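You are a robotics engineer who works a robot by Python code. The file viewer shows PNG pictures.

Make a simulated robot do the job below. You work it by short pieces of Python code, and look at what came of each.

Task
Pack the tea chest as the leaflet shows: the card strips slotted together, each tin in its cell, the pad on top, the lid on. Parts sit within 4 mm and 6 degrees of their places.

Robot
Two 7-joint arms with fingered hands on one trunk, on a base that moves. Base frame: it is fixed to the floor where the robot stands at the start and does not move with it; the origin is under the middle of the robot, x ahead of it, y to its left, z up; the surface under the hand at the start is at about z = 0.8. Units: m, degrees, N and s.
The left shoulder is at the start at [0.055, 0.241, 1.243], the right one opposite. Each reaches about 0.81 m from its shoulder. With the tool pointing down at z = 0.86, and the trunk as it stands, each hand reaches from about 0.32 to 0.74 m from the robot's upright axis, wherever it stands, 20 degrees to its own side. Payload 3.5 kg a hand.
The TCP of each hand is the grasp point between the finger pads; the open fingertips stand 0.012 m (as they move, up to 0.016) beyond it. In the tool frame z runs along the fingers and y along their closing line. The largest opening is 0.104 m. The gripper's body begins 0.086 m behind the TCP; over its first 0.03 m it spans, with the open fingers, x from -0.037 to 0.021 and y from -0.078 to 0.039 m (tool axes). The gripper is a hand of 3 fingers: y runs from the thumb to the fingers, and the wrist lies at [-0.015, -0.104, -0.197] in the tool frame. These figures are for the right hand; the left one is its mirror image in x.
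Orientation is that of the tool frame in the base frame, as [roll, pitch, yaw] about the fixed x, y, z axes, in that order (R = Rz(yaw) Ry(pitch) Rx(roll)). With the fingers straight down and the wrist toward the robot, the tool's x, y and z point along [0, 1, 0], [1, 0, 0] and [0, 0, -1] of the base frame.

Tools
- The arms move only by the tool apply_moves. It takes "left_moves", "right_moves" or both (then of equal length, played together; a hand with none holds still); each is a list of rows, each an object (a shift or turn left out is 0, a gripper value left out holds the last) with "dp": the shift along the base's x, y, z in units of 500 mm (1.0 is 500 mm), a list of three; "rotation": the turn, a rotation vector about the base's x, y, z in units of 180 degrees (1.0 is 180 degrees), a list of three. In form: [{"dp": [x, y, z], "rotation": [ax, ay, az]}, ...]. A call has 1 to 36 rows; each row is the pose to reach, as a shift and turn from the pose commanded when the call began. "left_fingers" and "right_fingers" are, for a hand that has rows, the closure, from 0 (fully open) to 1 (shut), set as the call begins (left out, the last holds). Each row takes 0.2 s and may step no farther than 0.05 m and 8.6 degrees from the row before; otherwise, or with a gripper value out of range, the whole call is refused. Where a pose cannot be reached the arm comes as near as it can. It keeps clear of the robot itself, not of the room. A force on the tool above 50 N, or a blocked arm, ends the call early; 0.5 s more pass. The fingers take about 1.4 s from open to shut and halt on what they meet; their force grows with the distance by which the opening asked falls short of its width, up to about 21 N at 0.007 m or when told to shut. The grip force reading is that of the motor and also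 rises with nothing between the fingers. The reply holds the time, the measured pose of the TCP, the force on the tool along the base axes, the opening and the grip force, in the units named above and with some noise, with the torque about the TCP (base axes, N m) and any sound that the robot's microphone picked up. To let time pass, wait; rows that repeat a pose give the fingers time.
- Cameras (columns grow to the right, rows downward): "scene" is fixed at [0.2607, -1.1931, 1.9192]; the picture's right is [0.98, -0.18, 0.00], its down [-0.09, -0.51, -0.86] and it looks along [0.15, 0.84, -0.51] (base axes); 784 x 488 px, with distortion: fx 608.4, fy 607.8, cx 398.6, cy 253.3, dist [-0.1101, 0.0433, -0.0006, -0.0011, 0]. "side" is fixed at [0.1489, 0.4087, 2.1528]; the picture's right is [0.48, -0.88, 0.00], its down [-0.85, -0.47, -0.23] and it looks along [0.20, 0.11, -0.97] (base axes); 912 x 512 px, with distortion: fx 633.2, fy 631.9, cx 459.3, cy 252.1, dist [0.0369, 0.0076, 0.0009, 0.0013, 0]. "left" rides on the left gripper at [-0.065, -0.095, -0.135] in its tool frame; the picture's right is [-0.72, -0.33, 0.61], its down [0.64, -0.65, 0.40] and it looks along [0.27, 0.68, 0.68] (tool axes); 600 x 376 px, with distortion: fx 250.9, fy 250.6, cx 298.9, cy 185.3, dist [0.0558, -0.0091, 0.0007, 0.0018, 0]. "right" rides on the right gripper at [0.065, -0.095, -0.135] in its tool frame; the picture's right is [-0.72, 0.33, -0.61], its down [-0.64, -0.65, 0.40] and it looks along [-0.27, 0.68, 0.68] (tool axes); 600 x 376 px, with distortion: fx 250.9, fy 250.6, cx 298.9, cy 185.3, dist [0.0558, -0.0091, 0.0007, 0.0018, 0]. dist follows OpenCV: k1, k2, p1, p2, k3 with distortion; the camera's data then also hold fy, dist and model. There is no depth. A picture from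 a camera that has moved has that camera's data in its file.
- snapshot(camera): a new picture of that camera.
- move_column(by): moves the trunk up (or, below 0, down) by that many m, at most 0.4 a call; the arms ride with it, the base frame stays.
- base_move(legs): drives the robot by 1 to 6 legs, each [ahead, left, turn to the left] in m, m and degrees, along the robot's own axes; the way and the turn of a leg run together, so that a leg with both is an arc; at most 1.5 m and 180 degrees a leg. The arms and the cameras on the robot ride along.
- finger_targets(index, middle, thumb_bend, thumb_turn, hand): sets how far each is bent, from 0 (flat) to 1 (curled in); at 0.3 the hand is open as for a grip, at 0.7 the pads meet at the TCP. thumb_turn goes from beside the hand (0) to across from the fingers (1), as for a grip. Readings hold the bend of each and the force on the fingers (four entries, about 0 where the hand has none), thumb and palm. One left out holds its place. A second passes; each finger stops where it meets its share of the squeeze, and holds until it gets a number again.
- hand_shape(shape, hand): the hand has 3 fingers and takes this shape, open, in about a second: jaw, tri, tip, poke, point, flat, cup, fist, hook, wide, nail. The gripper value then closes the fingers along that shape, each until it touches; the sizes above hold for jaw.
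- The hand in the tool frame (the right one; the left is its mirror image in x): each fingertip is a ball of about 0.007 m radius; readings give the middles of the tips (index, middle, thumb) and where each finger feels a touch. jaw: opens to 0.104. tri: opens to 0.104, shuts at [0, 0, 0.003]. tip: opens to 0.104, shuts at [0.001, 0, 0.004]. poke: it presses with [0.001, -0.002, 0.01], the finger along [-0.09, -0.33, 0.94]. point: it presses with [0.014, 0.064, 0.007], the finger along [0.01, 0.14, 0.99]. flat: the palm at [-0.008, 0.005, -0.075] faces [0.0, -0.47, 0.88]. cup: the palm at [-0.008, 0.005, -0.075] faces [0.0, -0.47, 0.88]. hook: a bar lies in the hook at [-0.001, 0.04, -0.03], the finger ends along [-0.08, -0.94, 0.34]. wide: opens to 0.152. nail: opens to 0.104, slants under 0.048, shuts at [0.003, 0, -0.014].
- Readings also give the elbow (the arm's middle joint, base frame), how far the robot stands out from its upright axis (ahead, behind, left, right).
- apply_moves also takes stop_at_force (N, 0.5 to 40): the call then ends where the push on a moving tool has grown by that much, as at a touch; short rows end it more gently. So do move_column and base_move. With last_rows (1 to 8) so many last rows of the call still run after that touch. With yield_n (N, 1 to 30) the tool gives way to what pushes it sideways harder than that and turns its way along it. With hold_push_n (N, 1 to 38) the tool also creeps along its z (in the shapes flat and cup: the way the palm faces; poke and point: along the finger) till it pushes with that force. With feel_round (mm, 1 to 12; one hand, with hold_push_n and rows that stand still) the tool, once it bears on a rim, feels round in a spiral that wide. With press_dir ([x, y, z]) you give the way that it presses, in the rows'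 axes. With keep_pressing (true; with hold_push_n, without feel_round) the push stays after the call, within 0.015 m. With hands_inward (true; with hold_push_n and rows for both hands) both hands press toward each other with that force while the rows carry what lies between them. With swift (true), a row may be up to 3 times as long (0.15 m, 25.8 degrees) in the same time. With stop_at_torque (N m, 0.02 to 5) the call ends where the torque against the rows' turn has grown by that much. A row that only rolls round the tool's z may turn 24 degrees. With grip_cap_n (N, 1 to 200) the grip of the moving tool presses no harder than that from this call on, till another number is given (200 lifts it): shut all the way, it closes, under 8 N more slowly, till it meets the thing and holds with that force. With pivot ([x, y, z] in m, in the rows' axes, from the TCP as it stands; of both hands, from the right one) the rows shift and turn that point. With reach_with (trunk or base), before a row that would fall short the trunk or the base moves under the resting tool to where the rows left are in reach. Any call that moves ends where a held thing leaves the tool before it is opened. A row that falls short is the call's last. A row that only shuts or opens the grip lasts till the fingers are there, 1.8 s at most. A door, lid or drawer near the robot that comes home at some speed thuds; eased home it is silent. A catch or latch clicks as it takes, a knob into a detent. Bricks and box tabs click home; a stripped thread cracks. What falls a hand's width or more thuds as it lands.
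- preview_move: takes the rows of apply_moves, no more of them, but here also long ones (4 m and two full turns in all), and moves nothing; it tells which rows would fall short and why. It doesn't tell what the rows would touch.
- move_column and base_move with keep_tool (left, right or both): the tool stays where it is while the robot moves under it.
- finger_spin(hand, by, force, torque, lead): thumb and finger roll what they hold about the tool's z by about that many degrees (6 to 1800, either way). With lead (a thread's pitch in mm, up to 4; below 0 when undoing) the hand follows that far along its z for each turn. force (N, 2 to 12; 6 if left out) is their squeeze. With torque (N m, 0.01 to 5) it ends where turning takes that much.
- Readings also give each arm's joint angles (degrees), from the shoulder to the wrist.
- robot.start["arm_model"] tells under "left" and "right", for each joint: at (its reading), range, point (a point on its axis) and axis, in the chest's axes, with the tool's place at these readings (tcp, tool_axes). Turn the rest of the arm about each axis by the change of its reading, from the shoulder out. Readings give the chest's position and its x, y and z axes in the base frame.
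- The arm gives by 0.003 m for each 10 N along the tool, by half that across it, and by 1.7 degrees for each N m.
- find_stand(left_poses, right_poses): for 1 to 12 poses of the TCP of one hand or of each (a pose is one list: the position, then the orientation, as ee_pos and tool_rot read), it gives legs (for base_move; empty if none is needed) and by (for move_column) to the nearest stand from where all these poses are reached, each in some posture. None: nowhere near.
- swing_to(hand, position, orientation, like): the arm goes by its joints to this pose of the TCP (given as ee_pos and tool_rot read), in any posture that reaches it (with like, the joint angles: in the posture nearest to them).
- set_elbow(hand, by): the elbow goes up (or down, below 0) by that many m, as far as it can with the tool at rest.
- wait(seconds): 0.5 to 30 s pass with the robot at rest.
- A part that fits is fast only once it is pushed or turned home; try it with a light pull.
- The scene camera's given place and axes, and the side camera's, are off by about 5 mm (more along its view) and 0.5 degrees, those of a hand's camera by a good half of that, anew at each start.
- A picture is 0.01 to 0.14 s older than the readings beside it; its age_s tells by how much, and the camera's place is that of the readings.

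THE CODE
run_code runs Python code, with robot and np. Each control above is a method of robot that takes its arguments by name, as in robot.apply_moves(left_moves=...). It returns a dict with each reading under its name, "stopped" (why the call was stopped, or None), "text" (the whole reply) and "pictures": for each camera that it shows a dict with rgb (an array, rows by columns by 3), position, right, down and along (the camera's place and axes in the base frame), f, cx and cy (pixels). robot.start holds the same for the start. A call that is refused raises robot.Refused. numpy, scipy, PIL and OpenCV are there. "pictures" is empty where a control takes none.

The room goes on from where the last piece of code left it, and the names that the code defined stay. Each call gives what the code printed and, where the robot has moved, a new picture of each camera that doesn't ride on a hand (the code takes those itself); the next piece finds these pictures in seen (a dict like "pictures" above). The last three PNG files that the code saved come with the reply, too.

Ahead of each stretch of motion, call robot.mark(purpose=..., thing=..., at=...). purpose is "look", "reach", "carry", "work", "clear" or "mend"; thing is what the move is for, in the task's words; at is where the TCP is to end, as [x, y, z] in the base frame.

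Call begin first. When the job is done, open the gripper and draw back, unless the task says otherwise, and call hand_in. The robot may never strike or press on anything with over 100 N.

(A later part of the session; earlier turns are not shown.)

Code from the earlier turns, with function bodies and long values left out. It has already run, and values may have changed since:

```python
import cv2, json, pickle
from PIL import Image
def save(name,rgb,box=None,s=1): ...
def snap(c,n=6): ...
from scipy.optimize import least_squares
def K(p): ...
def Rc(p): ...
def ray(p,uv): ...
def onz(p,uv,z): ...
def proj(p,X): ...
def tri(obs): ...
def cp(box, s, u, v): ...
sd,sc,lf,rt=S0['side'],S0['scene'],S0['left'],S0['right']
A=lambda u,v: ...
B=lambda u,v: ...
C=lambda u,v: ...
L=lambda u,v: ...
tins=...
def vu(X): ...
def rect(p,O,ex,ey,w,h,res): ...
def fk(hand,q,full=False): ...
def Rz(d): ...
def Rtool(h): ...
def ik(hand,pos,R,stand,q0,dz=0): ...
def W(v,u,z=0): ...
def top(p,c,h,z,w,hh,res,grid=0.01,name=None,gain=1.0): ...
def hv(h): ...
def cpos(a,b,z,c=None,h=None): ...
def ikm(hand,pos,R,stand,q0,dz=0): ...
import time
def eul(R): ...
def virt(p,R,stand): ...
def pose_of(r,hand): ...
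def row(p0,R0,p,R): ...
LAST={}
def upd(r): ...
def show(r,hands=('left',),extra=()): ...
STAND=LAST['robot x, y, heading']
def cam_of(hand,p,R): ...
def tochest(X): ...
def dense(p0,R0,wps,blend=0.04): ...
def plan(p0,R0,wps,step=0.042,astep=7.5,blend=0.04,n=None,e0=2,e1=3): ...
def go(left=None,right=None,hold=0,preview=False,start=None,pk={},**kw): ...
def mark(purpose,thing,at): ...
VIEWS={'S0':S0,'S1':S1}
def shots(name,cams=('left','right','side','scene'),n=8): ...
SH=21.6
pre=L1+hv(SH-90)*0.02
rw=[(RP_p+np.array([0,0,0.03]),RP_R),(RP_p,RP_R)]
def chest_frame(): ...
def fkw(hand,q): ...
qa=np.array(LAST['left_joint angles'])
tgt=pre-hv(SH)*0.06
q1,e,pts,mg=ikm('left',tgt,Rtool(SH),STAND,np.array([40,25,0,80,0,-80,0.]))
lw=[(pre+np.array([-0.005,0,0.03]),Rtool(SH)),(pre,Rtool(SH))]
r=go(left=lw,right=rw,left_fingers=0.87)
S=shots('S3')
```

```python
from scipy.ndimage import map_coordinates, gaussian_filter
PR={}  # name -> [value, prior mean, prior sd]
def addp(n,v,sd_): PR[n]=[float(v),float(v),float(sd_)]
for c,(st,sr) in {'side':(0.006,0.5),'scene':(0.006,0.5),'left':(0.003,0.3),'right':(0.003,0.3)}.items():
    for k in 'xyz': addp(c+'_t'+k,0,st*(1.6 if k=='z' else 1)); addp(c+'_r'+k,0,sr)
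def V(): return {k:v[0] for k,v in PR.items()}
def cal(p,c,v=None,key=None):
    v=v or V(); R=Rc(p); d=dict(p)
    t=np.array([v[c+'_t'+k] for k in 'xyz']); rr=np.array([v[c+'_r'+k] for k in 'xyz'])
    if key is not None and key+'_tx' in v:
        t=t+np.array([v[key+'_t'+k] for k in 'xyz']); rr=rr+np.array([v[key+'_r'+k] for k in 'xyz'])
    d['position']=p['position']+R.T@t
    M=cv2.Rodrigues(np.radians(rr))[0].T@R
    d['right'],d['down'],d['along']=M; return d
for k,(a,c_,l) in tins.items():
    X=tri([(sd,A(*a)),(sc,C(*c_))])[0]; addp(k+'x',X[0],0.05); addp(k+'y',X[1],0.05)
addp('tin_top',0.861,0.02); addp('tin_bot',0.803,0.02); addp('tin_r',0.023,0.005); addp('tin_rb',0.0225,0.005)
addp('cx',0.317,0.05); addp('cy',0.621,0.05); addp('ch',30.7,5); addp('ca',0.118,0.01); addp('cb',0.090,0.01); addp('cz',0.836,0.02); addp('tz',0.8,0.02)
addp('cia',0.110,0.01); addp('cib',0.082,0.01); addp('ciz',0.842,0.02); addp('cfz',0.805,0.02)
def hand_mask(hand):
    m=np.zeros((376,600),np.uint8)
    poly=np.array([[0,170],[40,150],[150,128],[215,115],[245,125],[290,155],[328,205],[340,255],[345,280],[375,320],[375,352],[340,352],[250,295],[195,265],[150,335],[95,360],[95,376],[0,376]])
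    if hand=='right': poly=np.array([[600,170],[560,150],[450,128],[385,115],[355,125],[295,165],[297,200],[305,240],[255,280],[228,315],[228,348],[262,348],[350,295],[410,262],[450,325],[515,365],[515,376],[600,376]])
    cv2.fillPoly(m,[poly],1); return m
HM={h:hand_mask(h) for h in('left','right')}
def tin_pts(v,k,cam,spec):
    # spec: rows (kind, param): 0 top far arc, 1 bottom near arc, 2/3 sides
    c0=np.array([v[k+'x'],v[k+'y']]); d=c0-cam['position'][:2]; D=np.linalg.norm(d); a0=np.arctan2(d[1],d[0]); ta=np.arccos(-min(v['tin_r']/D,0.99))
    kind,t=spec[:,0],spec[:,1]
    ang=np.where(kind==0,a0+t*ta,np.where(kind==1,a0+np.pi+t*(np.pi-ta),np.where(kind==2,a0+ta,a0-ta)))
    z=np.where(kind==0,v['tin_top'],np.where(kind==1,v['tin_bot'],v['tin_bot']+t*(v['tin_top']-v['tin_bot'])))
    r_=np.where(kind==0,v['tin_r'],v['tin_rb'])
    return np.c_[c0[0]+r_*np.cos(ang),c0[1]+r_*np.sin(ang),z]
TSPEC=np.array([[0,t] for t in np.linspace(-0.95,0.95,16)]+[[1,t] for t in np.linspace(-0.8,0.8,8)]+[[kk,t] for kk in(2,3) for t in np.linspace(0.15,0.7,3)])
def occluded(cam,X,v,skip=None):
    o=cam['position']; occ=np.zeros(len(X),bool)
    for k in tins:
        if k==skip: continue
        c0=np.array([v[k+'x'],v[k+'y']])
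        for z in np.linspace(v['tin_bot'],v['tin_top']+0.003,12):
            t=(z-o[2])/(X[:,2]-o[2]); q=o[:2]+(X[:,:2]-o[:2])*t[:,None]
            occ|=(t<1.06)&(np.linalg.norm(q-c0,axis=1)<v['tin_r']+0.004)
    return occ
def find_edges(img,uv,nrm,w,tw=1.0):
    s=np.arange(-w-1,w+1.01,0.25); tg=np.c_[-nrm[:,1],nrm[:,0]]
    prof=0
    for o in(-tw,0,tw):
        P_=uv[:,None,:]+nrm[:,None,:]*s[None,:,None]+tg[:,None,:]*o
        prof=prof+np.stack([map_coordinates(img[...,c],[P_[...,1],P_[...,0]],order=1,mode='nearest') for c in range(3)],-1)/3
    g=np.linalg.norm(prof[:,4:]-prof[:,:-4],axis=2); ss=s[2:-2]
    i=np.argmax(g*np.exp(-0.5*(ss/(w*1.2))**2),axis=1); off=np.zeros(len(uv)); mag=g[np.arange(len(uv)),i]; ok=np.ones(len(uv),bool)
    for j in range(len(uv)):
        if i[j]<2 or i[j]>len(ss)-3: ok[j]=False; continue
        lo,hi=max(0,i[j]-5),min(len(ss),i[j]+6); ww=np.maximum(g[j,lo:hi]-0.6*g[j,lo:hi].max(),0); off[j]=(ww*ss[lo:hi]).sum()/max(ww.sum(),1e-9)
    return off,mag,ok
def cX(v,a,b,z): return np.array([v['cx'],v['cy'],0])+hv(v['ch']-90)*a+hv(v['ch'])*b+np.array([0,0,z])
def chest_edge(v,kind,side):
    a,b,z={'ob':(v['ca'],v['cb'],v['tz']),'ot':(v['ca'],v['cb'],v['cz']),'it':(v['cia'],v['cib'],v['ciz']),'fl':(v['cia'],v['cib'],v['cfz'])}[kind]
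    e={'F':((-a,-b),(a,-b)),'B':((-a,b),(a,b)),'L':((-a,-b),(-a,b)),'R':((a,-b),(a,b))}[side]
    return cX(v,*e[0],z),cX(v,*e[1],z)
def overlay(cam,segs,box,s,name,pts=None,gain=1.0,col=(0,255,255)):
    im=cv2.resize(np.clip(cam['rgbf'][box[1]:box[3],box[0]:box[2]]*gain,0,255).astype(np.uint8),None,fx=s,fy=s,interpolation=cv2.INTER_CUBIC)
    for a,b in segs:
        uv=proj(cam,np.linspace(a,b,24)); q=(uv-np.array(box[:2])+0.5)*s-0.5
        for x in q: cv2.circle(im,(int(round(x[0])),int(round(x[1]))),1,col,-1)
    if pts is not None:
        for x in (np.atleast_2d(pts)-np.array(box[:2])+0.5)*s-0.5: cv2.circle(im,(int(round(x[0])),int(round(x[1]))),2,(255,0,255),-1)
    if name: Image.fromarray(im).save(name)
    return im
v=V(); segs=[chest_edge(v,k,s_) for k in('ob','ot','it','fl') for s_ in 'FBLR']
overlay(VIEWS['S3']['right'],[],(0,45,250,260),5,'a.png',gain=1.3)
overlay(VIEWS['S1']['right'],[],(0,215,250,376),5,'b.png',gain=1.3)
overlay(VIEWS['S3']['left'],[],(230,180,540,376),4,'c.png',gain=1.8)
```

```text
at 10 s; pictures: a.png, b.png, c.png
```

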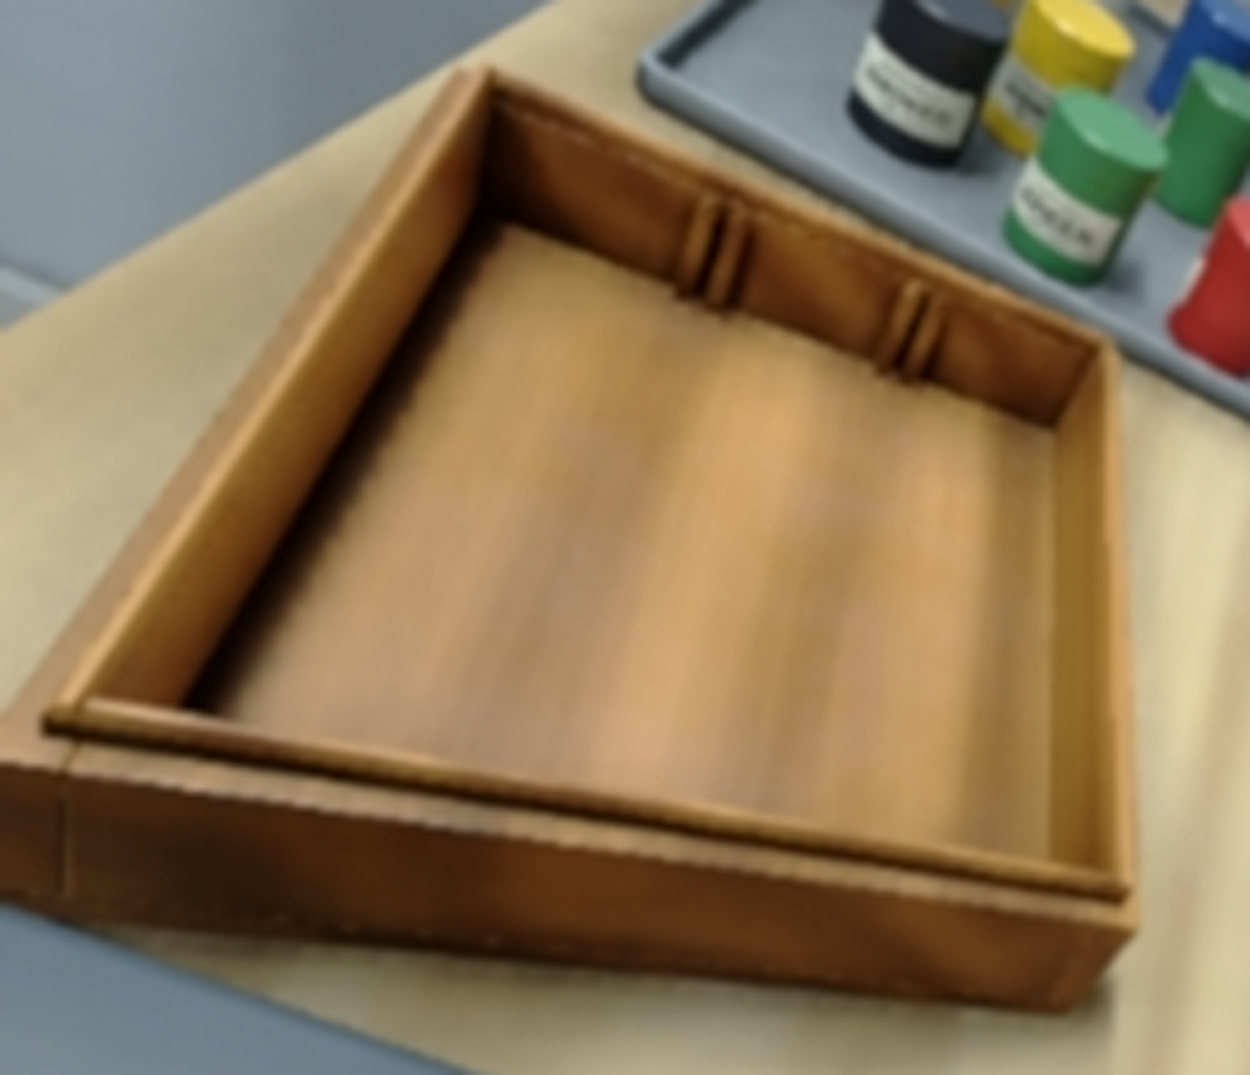

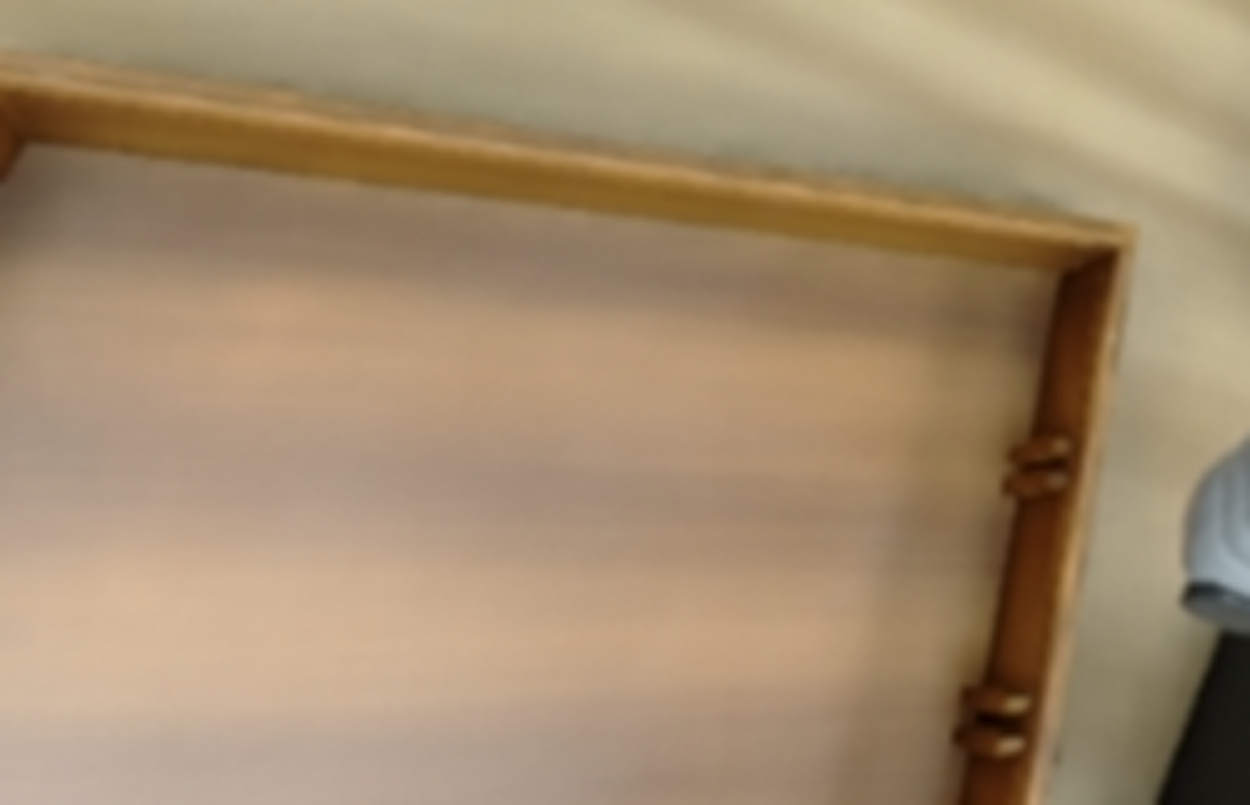

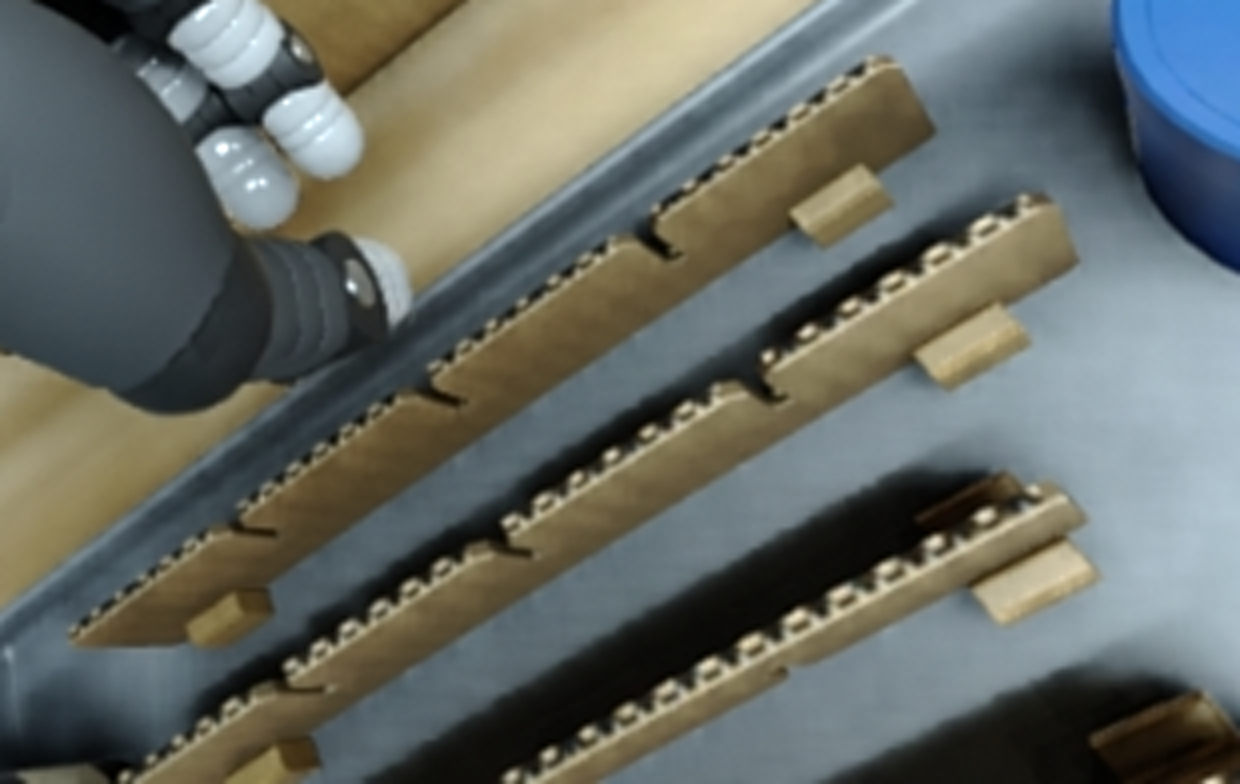

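```python
D=lambda u,v:cp((470,180),6,u,v); E=lambda u,v:cp((270,220),6,u,v); G=lambda u,v:cp((640,140),5,u,v)
SIDE=('S1','side'); SCN=('S1','scene')
PTS={
'lfBL':[(SIDE,(344.5,129.5)),(('S1','left'),L(738,118)),(('S2','left'),L(908,279)),(('S3','left'),L(961,226)),(('S1','right'),L(172,119))],
'lfBR':[(SIDE,(527,157.5)),(('S0','left'),L(638,228)),(('S1','right'),L(590,377)),(SCN,C(1062,630))],
'lfTR':[(SCN,C(1254,238)),(('S0','left'),L(459,84)),(('S1','right'),L(779,150))],
'bTL':[(SIDE,D(555,199)),(SCN,E(818,240)),(('S0','left'),L(714,124))],
'bTR':[(SIDE,D(914,246)),(SCN,E(946,346)),(('S0','left'),L(778,23)),(('S0','right'),L(129,88))],
'bBR':[(SIDE,D(897,449)),(SCN,E(828,389)),(('S0','left'),L(840,14)),(('S0','right'),L(48,168)),(('S1','right'),L(807,635))],
'bBL':[(SIDE,D(535,401)),(SCN,E(705,278)),(('S0','left'),L(766,125)),(('S1','right'),L(712,595))],
'pTL':[(SIDE,D(217,627)),(SCN,E(484,311)),(('S0','left'),L(799,253)),(('S1','right'),L(567,696)),(('S3','right'),L(186,588))],
'pTR':[(SIDE,D(436,691)),(SCN,E(528,388)),(('S0','left'),L(862,181))],
'pBR':[(SIDE,D(322,1064)),(SCN,E(279,443)),(('S0','left'),L(1024,230))],
'pBL':[(SIDE,D(103,991)),(SCN,E(242,366)),(('S0','left'),L(937,318))],
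'lTL':[(SIDE,G(455,577)),(('S0','right'),L(478,349))],'lTR':[(SIDE,G(728,623)),(('S0','right'),L(581,397))],
'lBR':[(SIDE,G(719,730)),(('S0','right'),L(575,437))],'lBL':[(SIDE,G(446,684)),(('S0','right'),L(467,393))],
'b2c':[(('S1','left'),L(673,177)),(('S2','left'),L(749,345)),(('S3','left'),L(729,331)),(SCN,C(753,328))],
}
for n,o in PTS.items():
    X,rs=tri([(VIEWS[a][b],uv) for (a,b),uv in o])
    for k,x in zip('xyz',X): addp(n+k,x,0.05)
def PX(v,n): return np.array([v[n+k] for k in 'xyz'])
SEGS=[] # (view, func(v)->(A,B), t0,t1)
def seg_pts(n1,n2): return lambda v:(PX(v,n1),PX(v,n2))
def seg_ch(k,s_): return lambda v:chest_edge(v,k,s_)
for vw in [SIDE,SCN,('S0','left'),('S0','right'),('S1','right')]:
    for a,b in [('bTL','bTR'),('bBL','bBR')]: SEGS.append((vw,seg_pts(a,b),0.08,0.92))
for vw in [SIDE,SCN,('S0','left'),('S3','right'),('S1','right')]:
    for a,b in [('pTL','pTR'),('pTL','pBL'),('pTR','pBR')]: SEGS.append((vw,seg_pts(a,b),0.08,0.65 if b[1]=='B' else 0.92))
for vw in [SIDE,SCN,('S0','right')]:
    for a,b in [('lTL','lTR'),('lBL','lBR'),('lTL','lBL'),('lTR','lBR')]: SEGS.append((vw,seg_pts(a,b),0.1,0.9))
for vw in [SIDE,SCN,('S0','left'),('S1','right'),('S1','left'),('S2','left'),('S3','left')]:
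    SEGS.append((vw,seg_pts('lfBL','lfBR'),0.02,0.98))
for vw in [SCN,('S0','left'),('S1','right')]: SEGS.append((vw,seg_pts('lfTR','lfBR'),0.05,0.95))
for k,s_,t0,t1 in [('fl','L',0.1,0.95),('fl','B',0.05,0.8),('ob','R',0.35,0.95),('ot','R',0.1,0.95),('ot','F',0.1,0.9)]: SEGS.append((('S3','right'),seg_ch(k,s_),t0,t1))
for k,s_,t0,t1 in [('fl','R',0.4,0.95),('fl','B',0.05,0.95),('ot','R',0.4,0.95),('ot','B',0.05,0.95)]: SEGS.append((('S1','right'),seg_ch(k,s_),t0,t1))
for k,s_,t0,t1 in [('fl','R',0.15,0.95),('fl','B',0.1,0.95),('ob','F',0.05,0.95),('ot','F',0.05,0.95),('ot','R',0.05,0.95)]: SEGS.append((('S0','left'),seg_ch(k,s_),t0,t1))
for k,s_,t0,t1 in [('ob','L',0.05,0.95),('ot','L',0.05,0.95)]: SEGS.append((('S1','left'),seg_ch(k,s_),t0,t1))
for k,s_,t0,t1 in [('fl','L',0.1,0.95),('fl','B',0.05,0.95),('ob','F',0.05,0.95),('ot','R',0.05,0.95),('ot','L',0.05,0.95),('ot','B',0.05,0.95)]: SEGS.append((('S3','side'),seg_ch(k,s_),t0,t1))
for k,s_,t0,t1 in [('ob','F',0.05,0.8)]: SEGS.append((SCN,seg_ch(k,s_),t0,t1))
TINV=[(('S0','side'),list(tins)),(('S0','scene'),['w1','y1','k1','y2','g1','r2','g2','b1','w2','k2']),(('S0','left'),['k1','y2','g1','r2','g2','k2']),(('S1','left'),list(tins)),(('S2','left'),['b2','k2']),(('S3','left'),['b2']),(('S1','right'),['b2']),(('S3','right'),['k1','g1','r2','b2','y2','y1','g2','w1'])]
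for vw in [('S0','left'),('S1','left'),('S2','left'),('S3','left'),('S0','right'),('S1','right'),('S3','right')]:
    for k in 'xyz': addp(vw[0]+vw[1]+'_t'+k,0,0.0003); addp(vw[0]+vw[1]+'_r'+k,0,0.06)
def getcam(vw,v=None): return cal(VIEWS[vw[0]][vw[1]],vw[1],v,vw[0]+vw[1])
def valid(vw,cam,X,uv):
    H,Wd=cam['rgb'].shape[:2]
    c=(X-cam['position'])@Rc(cam).T
    ok=(uv[:,0]>4)&(uv[:,0]<Wd-5)&(uv[:,1]>4)&(uv[:,1]<H-5)&(c[:,2]>0.02)&(np.hypot(c[:,0],c[:,1])<1.6*c[:,2])
    if vw[1] in HM: ok&=HM[vw[1]][np.clip(uv[:,1].astype(int),0,H-1),np.clip(uv[:,0].astype(int),0,Wd-1)]==0
    return ok
def measure(w):
    v=V(); obs=[]
    for vw,f,t0,t1 in SEGS:
        cam=getcam(vw,v); a,b=f(v); t=np.linspace(t0,t1,40); X=a+(b-a)*t[:,None]; uv=proj(cam,X); tg=proj(cam,X+(b-a)*0.001)-uv; tg/=np.linalg.norm(tg,axis=1,keepdims=True); nr=np.c_[-tg[:,1],tg[:,0]]
        ok=valid(vw,cam,X,uv)
        if ok.sum()<2: continue
        off,mag,o2=find_edges(cam['rgbf'],uv,nr,w); ok&=o2&(mag>10)
        if ok.sum()<2: continue
        obs.append((vw,(lambda v,cam,f=f,t=t[ok]:(lambda ab:ab[0]+(ab[1]-ab[0])*t[:,None])(f(v))),(uv+nr*off[:,None])[ok],nr[ok],0.3*np.sqrt(max(ok.sum()/3,1)),'seg'))
    for vw,ks in TINV:
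        cam=getcam(vw,v)
        for k in ks:
            X=tin_pts(v,k,cam,TSPEC); uv=proj(cam,X); tg=proj(cam,tin_pts(v,k,cam,TSPEC+[0,0.001]))-uv; tg/=np.linalg.norm(tg,axis=1,keepdims=True); nr=np.c_[-tg[:,1],tg[:,0]]
            ok=valid(vw,cam,X,uv)&~occluded(cam,X,v,k)
            if ok.sum()<3: continue
            off,mag,o2=find_edges(cam['rgbf'],uv,nr,w,0.5); ok&=o2&(mag>10)
            if ok.sum()<3: continue
            obs.append((vw,(lambda v,cam,k=k,sp=TSPEC[ok]:tin_pts(v,k,cam,sp)),(uv+nr*off[:,None])[ok],nr[ok],0.7,k))
    return obs
EXTRA=[]
def solve(obs,pts=PTS,free=None):
    names=list(PR) if free is None else free; base=V(); mu=np.array([PR[n][1] for n in names]); sg=np.array([PR[n][2] for n in names])
    def f(x):
        v=dict(base); v.update(zip(names,mu+x*sg)); cams={}; out=[x]
        def gc(vw):
            if vw not in cams: cams[vw]=getcam(vw,v)
            return cams[vw]
        for n,o in pts.items():
            for vw,uv in o: out.append((proj(gc(vw),PX(v,n))-uv)/0.7)
        for vw,fn,uv,nr,s_,tag in obs: out.append(((proj(gc(vw),fn(v,gc(vw)))-uv)*nr).sum(1)/s_)
        out.append([(v['bTLz']-v[n+'z'])/0.0003 for n in('bTR','bBR','bBL')]+[(v['lTLz']-v[n+'z'])/0.0003 for n in('lTR','lBR','lBL')]+[(v['lfBLz']-v['lfBRz'])/0.0005])
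        for e in EXTRA: out.append(e(v,gc))
        return np.concatenate(out)
    r=least_squares(f,(np.array([base[n] for n in names])-mu)/sg,loss='soft_l1',f_scale=1.0,max_nfev=12,x_scale='jac')
    for n,x in zip(names,mu+r.x*sg): PR[n][0]=float(x)
    cov=np.linalg.inv(r.jac.T@r.jac); return dict(zip(names,np.sqrt(np.diag(cov))*sg)),r.cost
t0=time.time()
TP={k:[(('S0','side'),A(*a)),(('S0','scene'),C(*c_))] for k,(a,c_,l) in tins.items()}
EXTRA.append(lambda v,gc:np.concatenate([(proj(gc(vw),[v[k+'x'],v[k+'y'],v['tin_top']])-uv)/1.0 for k,o in TP.items() for vw,uv in o]))
sdv,cost=solve([]); print(cost,time.time()-t0)
for n in PR:
    if n.split('_')[0] in('side','scene','left','right'): print(n,round(PR[n][0],4),round(sdv[n],4),end='; ')
```

```text
13.2264720246326 43.758368730545044
side_tx -0.0007 0.0043; side_rx -0.31 0.225; side_ty 0.0004 0.0052; side_ry -0.1127 0.1815; side_tz 0.0006 0.0035; side_rz -0.0697 0.1486; scene_tx -0.0006 0.0048; scene_rx 0.0333 0.1542; scene_ty 0.0007 0.0051; scene_ry -0.0398 0.14; scene_tz 0.0026 0.0068; scene_rz 0.3559 0.2921; left_tx -0.0011 0.0022; left_rx -0.7181 0.1705; left_ty -0.0025 0.0023; left_ry 0.0062 0.182; left_tz -0.0005 0.0027; left_rz 0.1021 0.2043; right_tx -0.0005 0.0021; right_rx -0.2895 0.248; right_ty 0.0019 0.0019; right_ry -0.0617 0.21; right_tz 0.0009 0.002; right_rz 0.0328 0.1319;
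at 10 s; pictures: none, as the robot has not moved
```

```python
def Rc(p):
    if '_R' not in p:
        M=np.stack([p['right'],p['down'],p['along']]).astype(float); U,_,Vt=np.linalg.svd(M); p['_R']=U@Vt
    return p['_R']
def cal(p,c,v=None,key=None):
    v=v or V(); R=Rc(p); d=dict(p)
    t=np.array([v[c+'_t'+k] for k in 'xyz']); rr=np.array([v[c+'_r'+k] for k in 'xyz'])
    if key is not None and key+'_tx' in v:
        t=t+np.array([v[key+'_t'+k] for k in 'xyz']); rr=rr+np.array([v[key+'_r'+k] for k in 'xyz'])
    d['position']=p['position']+R.T@t
    M=cv2.Rodrigues(np.radians(rr))[0].T@R
    d['right'],d['down'],d['along']=M; d['_R']=M; return d
class Rec(dict):
    def __init__(s,*a): super().__init__(*a); s.used=set()
    def __getitem__(s,k): s.used.add(k); return super().__getitem__(k)
def blocks_of(obs,pts):
    Bk=[]
    for n,o in pts.items():
        for vw,uv in o: Bk.append((lambda v,n=n,vw=vw,uv=uv:(proj(getcam(vw,v),PX(v,n))-uv)/0.7,(n,vw)))
    for vw,fn,uv,nr,s_,tag in obs:
        def f(v,vw=vw,fn=fn,uv=uv,nr=nr,s_=s_):
            cam=getcam(vw,v); return ((proj(cam,fn(v,cam))-uv)*nr).sum(1)/s_
        Bk.append((f,(tag,vw,s_)))
    Bk.append((lambda v:np.array([(v['bTLz']-v[n+'z'])/0.0003 for n in('bTR','bBR','bBL')]+[(v['lTLz']-v[n+'z'])/0.0003 for n in('lTR','lBR','lBL')]+[(v['lfBLz']-v['lfBRz'])/0.0005]),('con',)))
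    return Bk
def gn(Bk,free=None,it=4,hub=1.0):
    names=list(PR) if free is None else list(free); ix={n:i for i,n in enumerate(names)}; mu=np.array([PR[n][1] for n in names]); sg=np.array([PR[n][2] for n in names])
    for _ in range(it):
        v=V(); x=(np.array([v[n] for n in names])-mu)/sg; H=np.eye(len(names)); g=x.copy(); cost=0.5*x@x
        for f,tag in Bk:
            rv=Rec(v); r0=np.atleast_1d(f(rv)); us=[n for n in rv.used if n in ix]
            if not us: continue
            J=np.zeros((len(r0),len(us)))
            for j,n in enumerate(us):
                o=v[n]; v[n]=o+PR[n][2]*1e-4; J[:,j]=(np.atleast_1d(f(v))-r0)/1e-4; v[n]=o
            w=1/(1+(r0/(hub*1.5))**2); I=[ix[n] for n in us]
            H[np.ix_(I,I)]+=J.T@(J*w[:,None]); g[I]+=J.T@(w*r0); cost+=0.5*(w*r0*r0).sum()
        x=x-np.linalg.solve(H,g)
        for n,xx in zip(names,mu+x*sg): PR[n][0]=float(xx)
    return dict(zip(names,np.sqrt(np.diag(np.linalg.inv(H)))*sg)),cost
t0=time.time()
# start the chest from corner clicks
c3=getcam(('S3','right')); H3=lambda u,v:cp((0,45),5,u,v)
Bc=[(lambda v,vw=vw,f=f,uv=uv:(proj(getcam(vw,v),f(v))-uv)/1.0,('c',)) for vw,f,uv in [
 (('S3','right'),lambda v:cX(v,v['ca'],v['cb'],v['tz']),H3(1066,1010)),(('S3','right'),lambda v:cX(v,v['ca'],v['cb'],v['cz']),H3(1139,927)),(('S3','right'),lambda v:cX(v,-v['cia'],v['cib'],v['cfz']),H3(1054,430)),
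 (('S3','right'),lambda v:cX(v,-v['ca'],-v['cb'],v['cz']),H3(458,70)),(('S3','right'),lambda v:cX(v,-v['cia'],-v['cib'],v['ciz']),H3(495,82)),
 (('S1','right'),lambda v:cX(v,v['cia'],v['cib'],v['cfz']),cp((0,215),5,1055,273)),(('S1','right'),lambda v:cX(v,v['ca'],v['cb'],v['cz']),cp((0,215),5,1139,226)),(('S1','right'),lambda v:cX(v,v['cia'],v['cib'],v['ciz']),cp((0,215),5,1117,249)),
 (('S0','left'),lambda v:cX(v,-v['ca'],-v['cb'],v['tz']),cp((150,240),5,1147,398)),(('S0','left'),lambda v:cX(v,-v['ca'],-v['cb'],v['cz']),cp((150,240),5,1100,392)),
 (('S0','side'),lambda v:cX(v,-v['ca'],v['cb'],v['cz']),B(148,187)),(('S0','side'),lambda v:cX(v,v['ca'],v['cb'],v['cz']),B(1027,155)),(('S0','side'),lambda v:cX(v,v['ca'],-v['cb'],v['cz']),B(1058,822))]]
print(gn(Bc,[n for n in PR if n[0]=='c' or n=='tz'],it=6,hub=3)[1],{n:round(PR[n][0],4) for n in PR if n[0]=='c' or n=='tz'})
for w in (3,2,1.5,1.5):
    obs=measure(w); Bk=blocks_of(obs,PTS)+Bc; sdv,cost=gn(Bk,it=2); print(w,len(obs),cost,time.time()-t0)
def rep(names): print('; '.join(f"{n} {PR[n][0]:.4f}±{sdv.get(n,0):.4f}" for n in names))
rep([n for n in PR if n.split('_')[0] in('side','scene','left','right')]); rep([n for n in PR if n[0]=='c' or n[0]=='t']); rep([k+a for k in tins for a in 'xy'])
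v=V()
for f,tag in Bk:
    if len(tag)==3:
        r_=f(v)*tag[2]
        if tag[0]=='seg' and abs(np.median(r_))>0.35 or np.median(abs(r_))>0.45: print(tag[:2],len(r_),np.median(r_).round(2),np.median(abs(r_)).round(2))
```

```text
2.68168611989675 {'cx': 0.3073, 'cy': 0.6207, 'ch': 31.3611, 'ca': 0.1166, 'cb': 0.0888, 'cz': 0.8456, 'tz': 0.8051, 'cia': 0.1078, 'cib': 0.0801, 'ciz': 0.8526, 'cfz': 0.8119}
3 120 425.7881024947197 3.9128835201263428
2 120 319.53247283627076 7.078914403915405
1.5 120 293.0897198228073 11.738858699798584
1.5 120 273.06905885292133 14.965805292129517
side_tx -0.0049±0.0019; side_rx -0.3788±0.1095; side_ty -0.0011±0.0026; side_ry 0.0665±0.0759; side_tz 0.0034±0.0022; side_rz -0.1654±0.0429; scene_tx -0.0052±0.0028; scene_rx -0.1998±0.0802; scene_ty -0.0072±0.0030; scene_ry 0.1176±0.0754; scene_tz -0.0051±0.0036; scene_rz 0.4140±0.0909; left_tx -0.0000±0.0014; left_rx -0.6171±0.0625; left_ty -0.0009±0.0012; left_ry 0.0290±0.0668; left_tz 0.0023±0.0013; left_rz -0.2961±0.0542; right_tx 0.0009±0.0015; right_rx -0.3435±0.0741; right_ty 0.0015±0.0011; right_ry -0.2484±0.0745; right_tz 0.0027±0.0012; right_rz -0.1224±0.0568
tin_top 0.8637±0.0021; tin_bot 0.8028±0.0020; tin_r 0.0227±0.0001; tin_rb 0.0220±0.0001; cx 0.3058±0.0006; cy 0.6179±0.0005; ch 31.4139±0.0771; ca 0.1128±0.0002; cb 0.0863±0.0001; cz 0.8421±0.0020; tz 0.7974±0.0020; cia 0.1082±0.0003; cib 0.0837±0.0002; ciz 0.8468±0.0025; cfz 0.8099±0.0021
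r1x 0.0595±0.0007; r1y 1.0720±0.0006; w1x 0.1366±0.0007; w1y 1.0725±0.0006; y1x 0.1237±0.0007; y1y 0.9800±0.0006; k1x 0.1804±0.0007; k1y 0.8690±0.0005; y2x 0.1972±0.0007; y2y 0.9384±0.0006; g1x 0.2524±0.0007; g1y 0.8701±0.0005; r2x 0.3223±0.0007; r2y 0.8922±0.0006; g2x 0.2518±0.0007; g2y 0.9944±0.0006; b1x 0.2063±0.0008; b1y 1.0823±0.0006; w2x 0.2827±0.0008; w2y 1.1459±0.0007; k2x 0.3399±0.0008; k2y 1.1964±0.0007; b2x 0.4448±0.0007; b2y 0.9283±0.0005
('seg', ('S1', 'scene')) 40 0.39 0.39
('seg', ('S3', 'right')) 40 -0.61 0.61
('seg', ('S0', 'left')) 40 0.6 0.6
('seg', ('S1', 'left')) 26 0.91 0.91
('seg', ('S1', 'left')) 24 -1.24 1.24
('seg', ('S3', 'side')) 38 0.59 0.64
('seg', ('S3', 'side')) 38 -0.34 0.93
('seg', ('S3', 'side')) 40 -0.69 0.7
('seg', ('S1', 'scene')) 38 0.46 0.46
at 10 s; pictures: none, as the robot has not moved
```

```python
SEGS_ALL=list(SEGS); SEGS=[s for s in SEGS_ALL if 'seg_pts' in s[1].__qualname__]
for n,x in {'cx': 0.3073, 'cy': 0.6207, 'ch': 31.3611, 'ca': 0.1166, 'cb': 0.0888, 'cz': 0.8456, 'tz': 0.8051, 'cia': 0.1078, 'cib': 0.0801, 'ciz': 0.8526, 'cfz': 0.8119}.items(): PR[n][0]=x
for w in (2,1.5,1.5):
    obs=measure(w); Bk=blocks_of(obs,PTS)+Bc; sdv,cost=gn(Bk,it=2); print(w,len(obs),cost)
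rep([n for n in PR if n.split('_')[0] in('side','scene','left','right')]); rep([n for n in PR if n[0]=='c' or n[0]=='t']); rep([k+a for k in tins for a in 'xy'])
rep([n for n in PR if n[0]=='S'])
v=V(); segs=[chest_edge(v,k,s_) for k in('ob','ot','it','fl') for s_ in 'FBLR']
overlay(getcam(('S3','right')),segs,(0,45,250,260),5,'a.png',gain=1.3)
overlay(getcam(('S0','left')),segs,(290,155,445,330),6,'b.png',gain=1.5)
overlay(getcam(('S3','side')),segs,(345,230,480,340),9,'c.png',gain=1.2)
```

```text
2 97 174.7366719963712
1.5 97 155.75015538976183
1.5 97 154.10213306667396
side_tx -0.0024±0.0020; side_rx -0.4065±0.1143; side_ty -0.0010±0.0027; side_ry -0.0680±0.0782; side_tz 0.0022±0.0022; side_rz -0.1737±0.0448; scene_tx -0.0030±0.0029; scene_rx -0.0045±0.0825; scene_ty -0.0009±0.0031; scene_ry 0.0176±0.0789; scene_tz -0.0002±0.0039; scene_rz 0.3679±0.0914; left_tx -0.0012±0.0014; left_rx -0.6040±0.0629; left_ty 0.0001±0.0013; left_ry 0.0674±0.0686; left_tz 0.0008±0.0014; left_rz -0.2930±0.0556; right_tx 0.0009±0.0015; right_rx -0.3542±0.0826; right_ty 0.0012±0.0011; right_ry -0.2921±0.0774; right_tz 0.0006±0.0013; right_rz -0.1077±0.0582
tin_top 0.8652±0.0021; tin_bot 0.8042±0.0021; tin_r 0.0226±0.0001; tin_rb 0.0220±0.0001; cx 0.3066±0.0007; cy 0.6205±0.0008; ch 31.4914±0.2572; ca 0.1166±0.0007; cb 0.0892±0.0006; cz 0.8450±0.0023; tz 0.8038±0.0029; cia 0.1084±0.0020; cib 0.0803±0.0009; ciz 0.8516±0.0030; cfz 0.8106±0.0035
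r1x 0.0579±0.0008; r1y 1.0723±0.0007; w1x 0.1350±0.0008; w1y 1.0728±0.0007; y1x 0.1221±0.0008; y1y 0.9802±0.0006; k1x 0.1789±0.0007; k1y 0.8692±0.0006; y2x 0.1957±0.0007; y2y 0.9387±0.0006; g1x 0.2509±0.0007; g1y 0.8703±0.0006; r2x 0.3209±0.0007; r2y 0.8924±0.0006; g2x 0.2503±0.0007; g2y 0.9947±0.0006; b1x 0.2048±0.0008; b1y 1.0826±0.0007; w2x 0.2811±0.0008; w2y 1.1462±0.0007; k2x 0.3384±0.0008; k2y 1.1967±0.0007; b2x 0.4433±0.0007; b2y 0.9287±0.0005
S0left_tx 0.0002±0.0003; S0left_rx -0.0529±0.0452; S0left_ty 0.0002±0.0003; S0left_ry 0.0992±0.0464; S0left_tz -0.0001±0.0003; S0left_rz -0.0193±0.0454; S1left_tx 0.0000±0.0003; S1left_rx 0.0316±0.0459; S1left_ty -0.0001±0.0003; S1left_ry 0.0215±0.0461; S1left_tz 0.0001±0.0003; S1left_rz -0.0001±0.0463; S2left_tx -0.0006±0.0003; S2left_rx -0.0480±0.0497; S2left_ty 0.0002±0.0003; S2left_ry -0.1596±0.0469; S2left_tz 0.0001±0.0003; S2left_rz 0.0481±0.0459; S3left_tx 0.0003±0.0003; S3left_rx 0.0451±0.0563; S3left_ty -0.0003±0.0003; S3left_ry 0.0416±0.0540; S3left_tz -0.0001±0.0003; S3left_rz -0.0404±0.0538; S0right_tx 0.0000±0.0003; S0right_rx 0.0623±0.0531; S0right_ty -0.0002±0.0003; S0right_ry 0.0052±0.0555; S0right_tz 0.0000±0.0003; S0right_rz 0.0157±0.0534; S1right_tx -0.0000±0.0003; S1right_rx -0.0598±0.0487; S1right_ty 0.0002±0.0003; S1right_ry -0.0071±0.0496; S1right_tz 0.0000±0.0003; S1right_rz -0.0030±0.0482; S3right_tx -0.0000±0.0003; S3right_rx -0.0166±0.0534; S3right_ty 0.0000±0.0003; S3right_ry -0.0098±0.0537; S3right_tz -0.0001±0.0003; S3right_rz -0.0171±0.0502
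at 10 s; pictures: a.png, b.png, c.png
```

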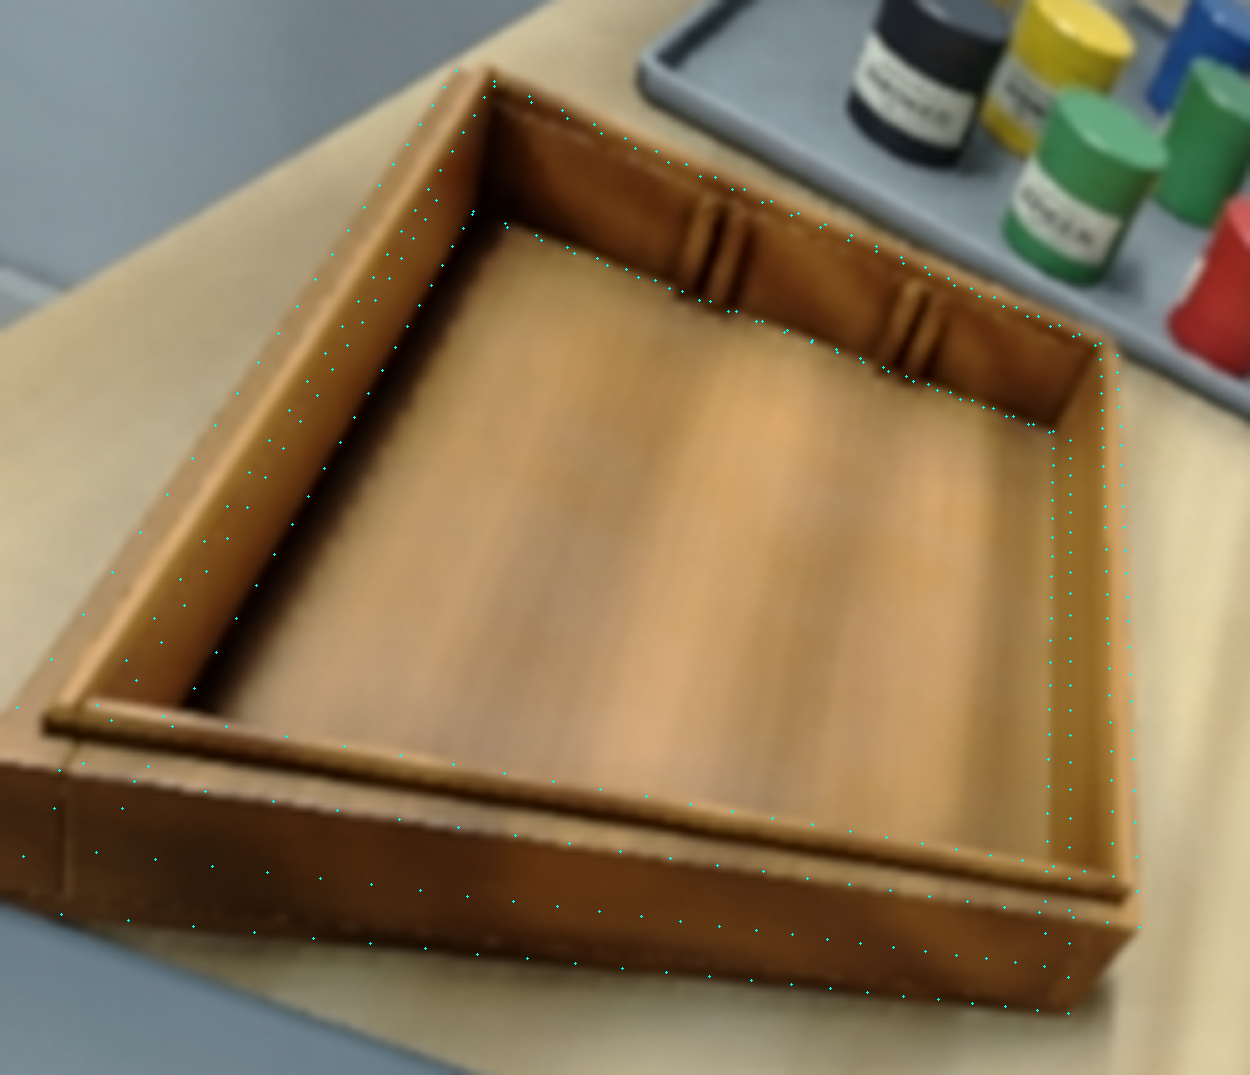

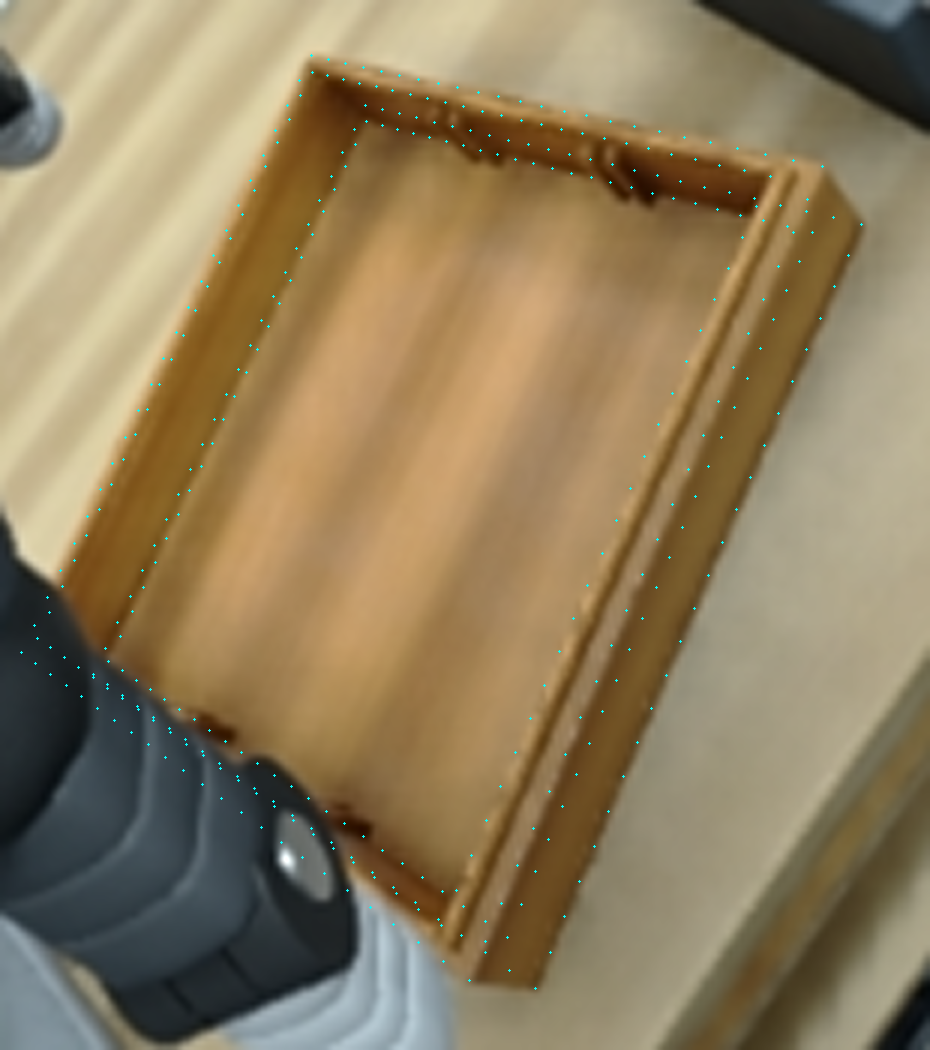

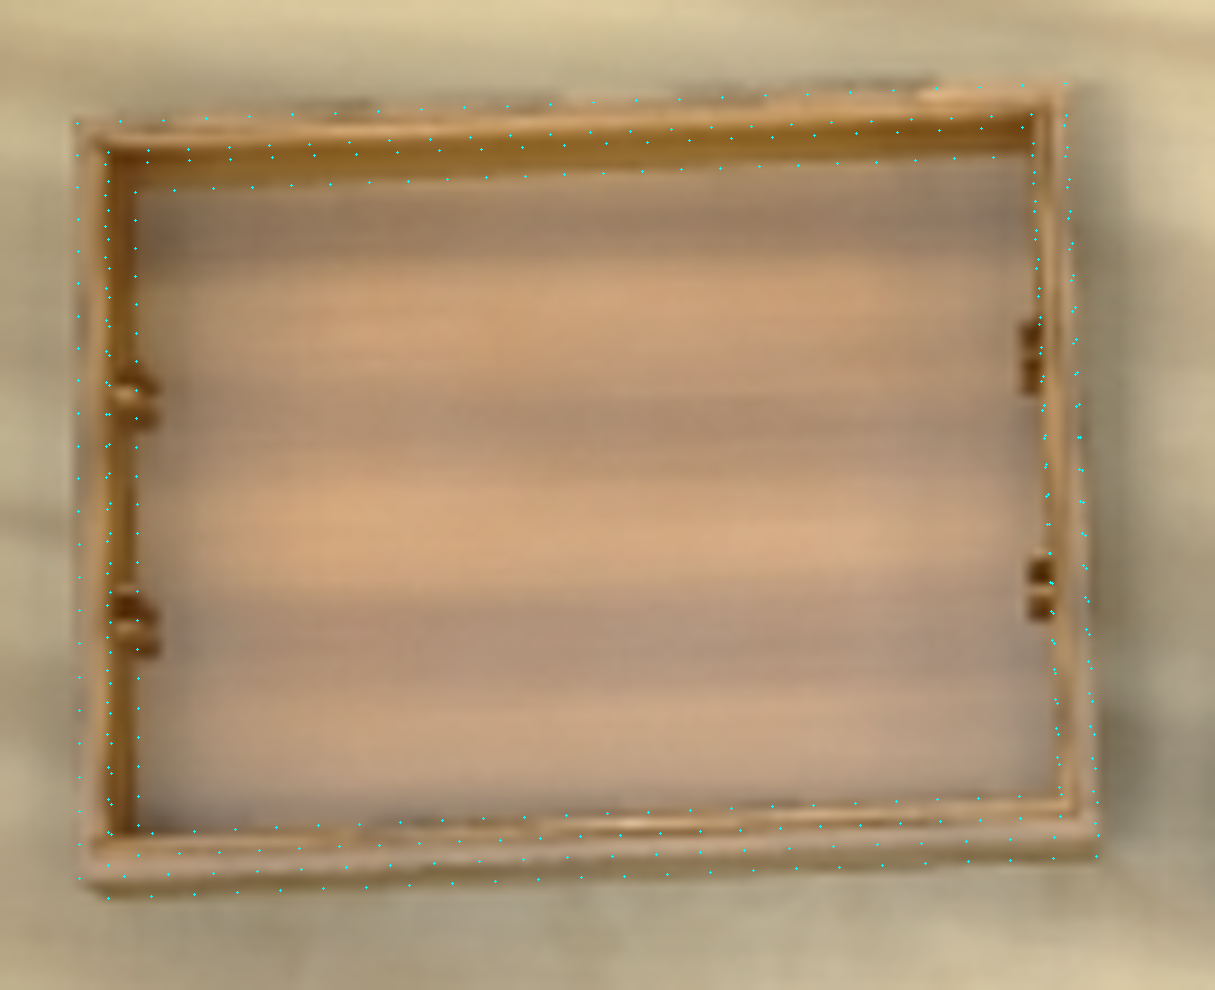

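```python
overlay(getcam(('S2','left')),[],(310,180,530,376),6,'a.png',gain=1.8)
overlay(getcam(('S1','left')),[],(295,65,420,175),10,'b.png',gain=1.8)
c3l=getcam(('S3','left'))
p_,R_=pose_of(VIEWS['S3']['r'],'left')
tips=np.array(VIEWS['S3']['r']['left_fingertips'])
im=overlay(c3l,[],(250,170,360,290),9,None,pts=proj(c3l,p_+tips@R_.T),gain=1.8)
for t in tips:
    X=p_+R_@t; d=np.linalg.norm(X-c3l['position']); uv=(proj(c3l,X)-[250,170]+0.5)*9-0.5
    cv2.circle(im,(int(uv[0]),int(uv[1])),int(0.007/d*251*9),(255,0,255),1)
Image.fromarray(im).save('c.png')
```

```text
at 10 s; pictures: a.png, b.png, c.png
```

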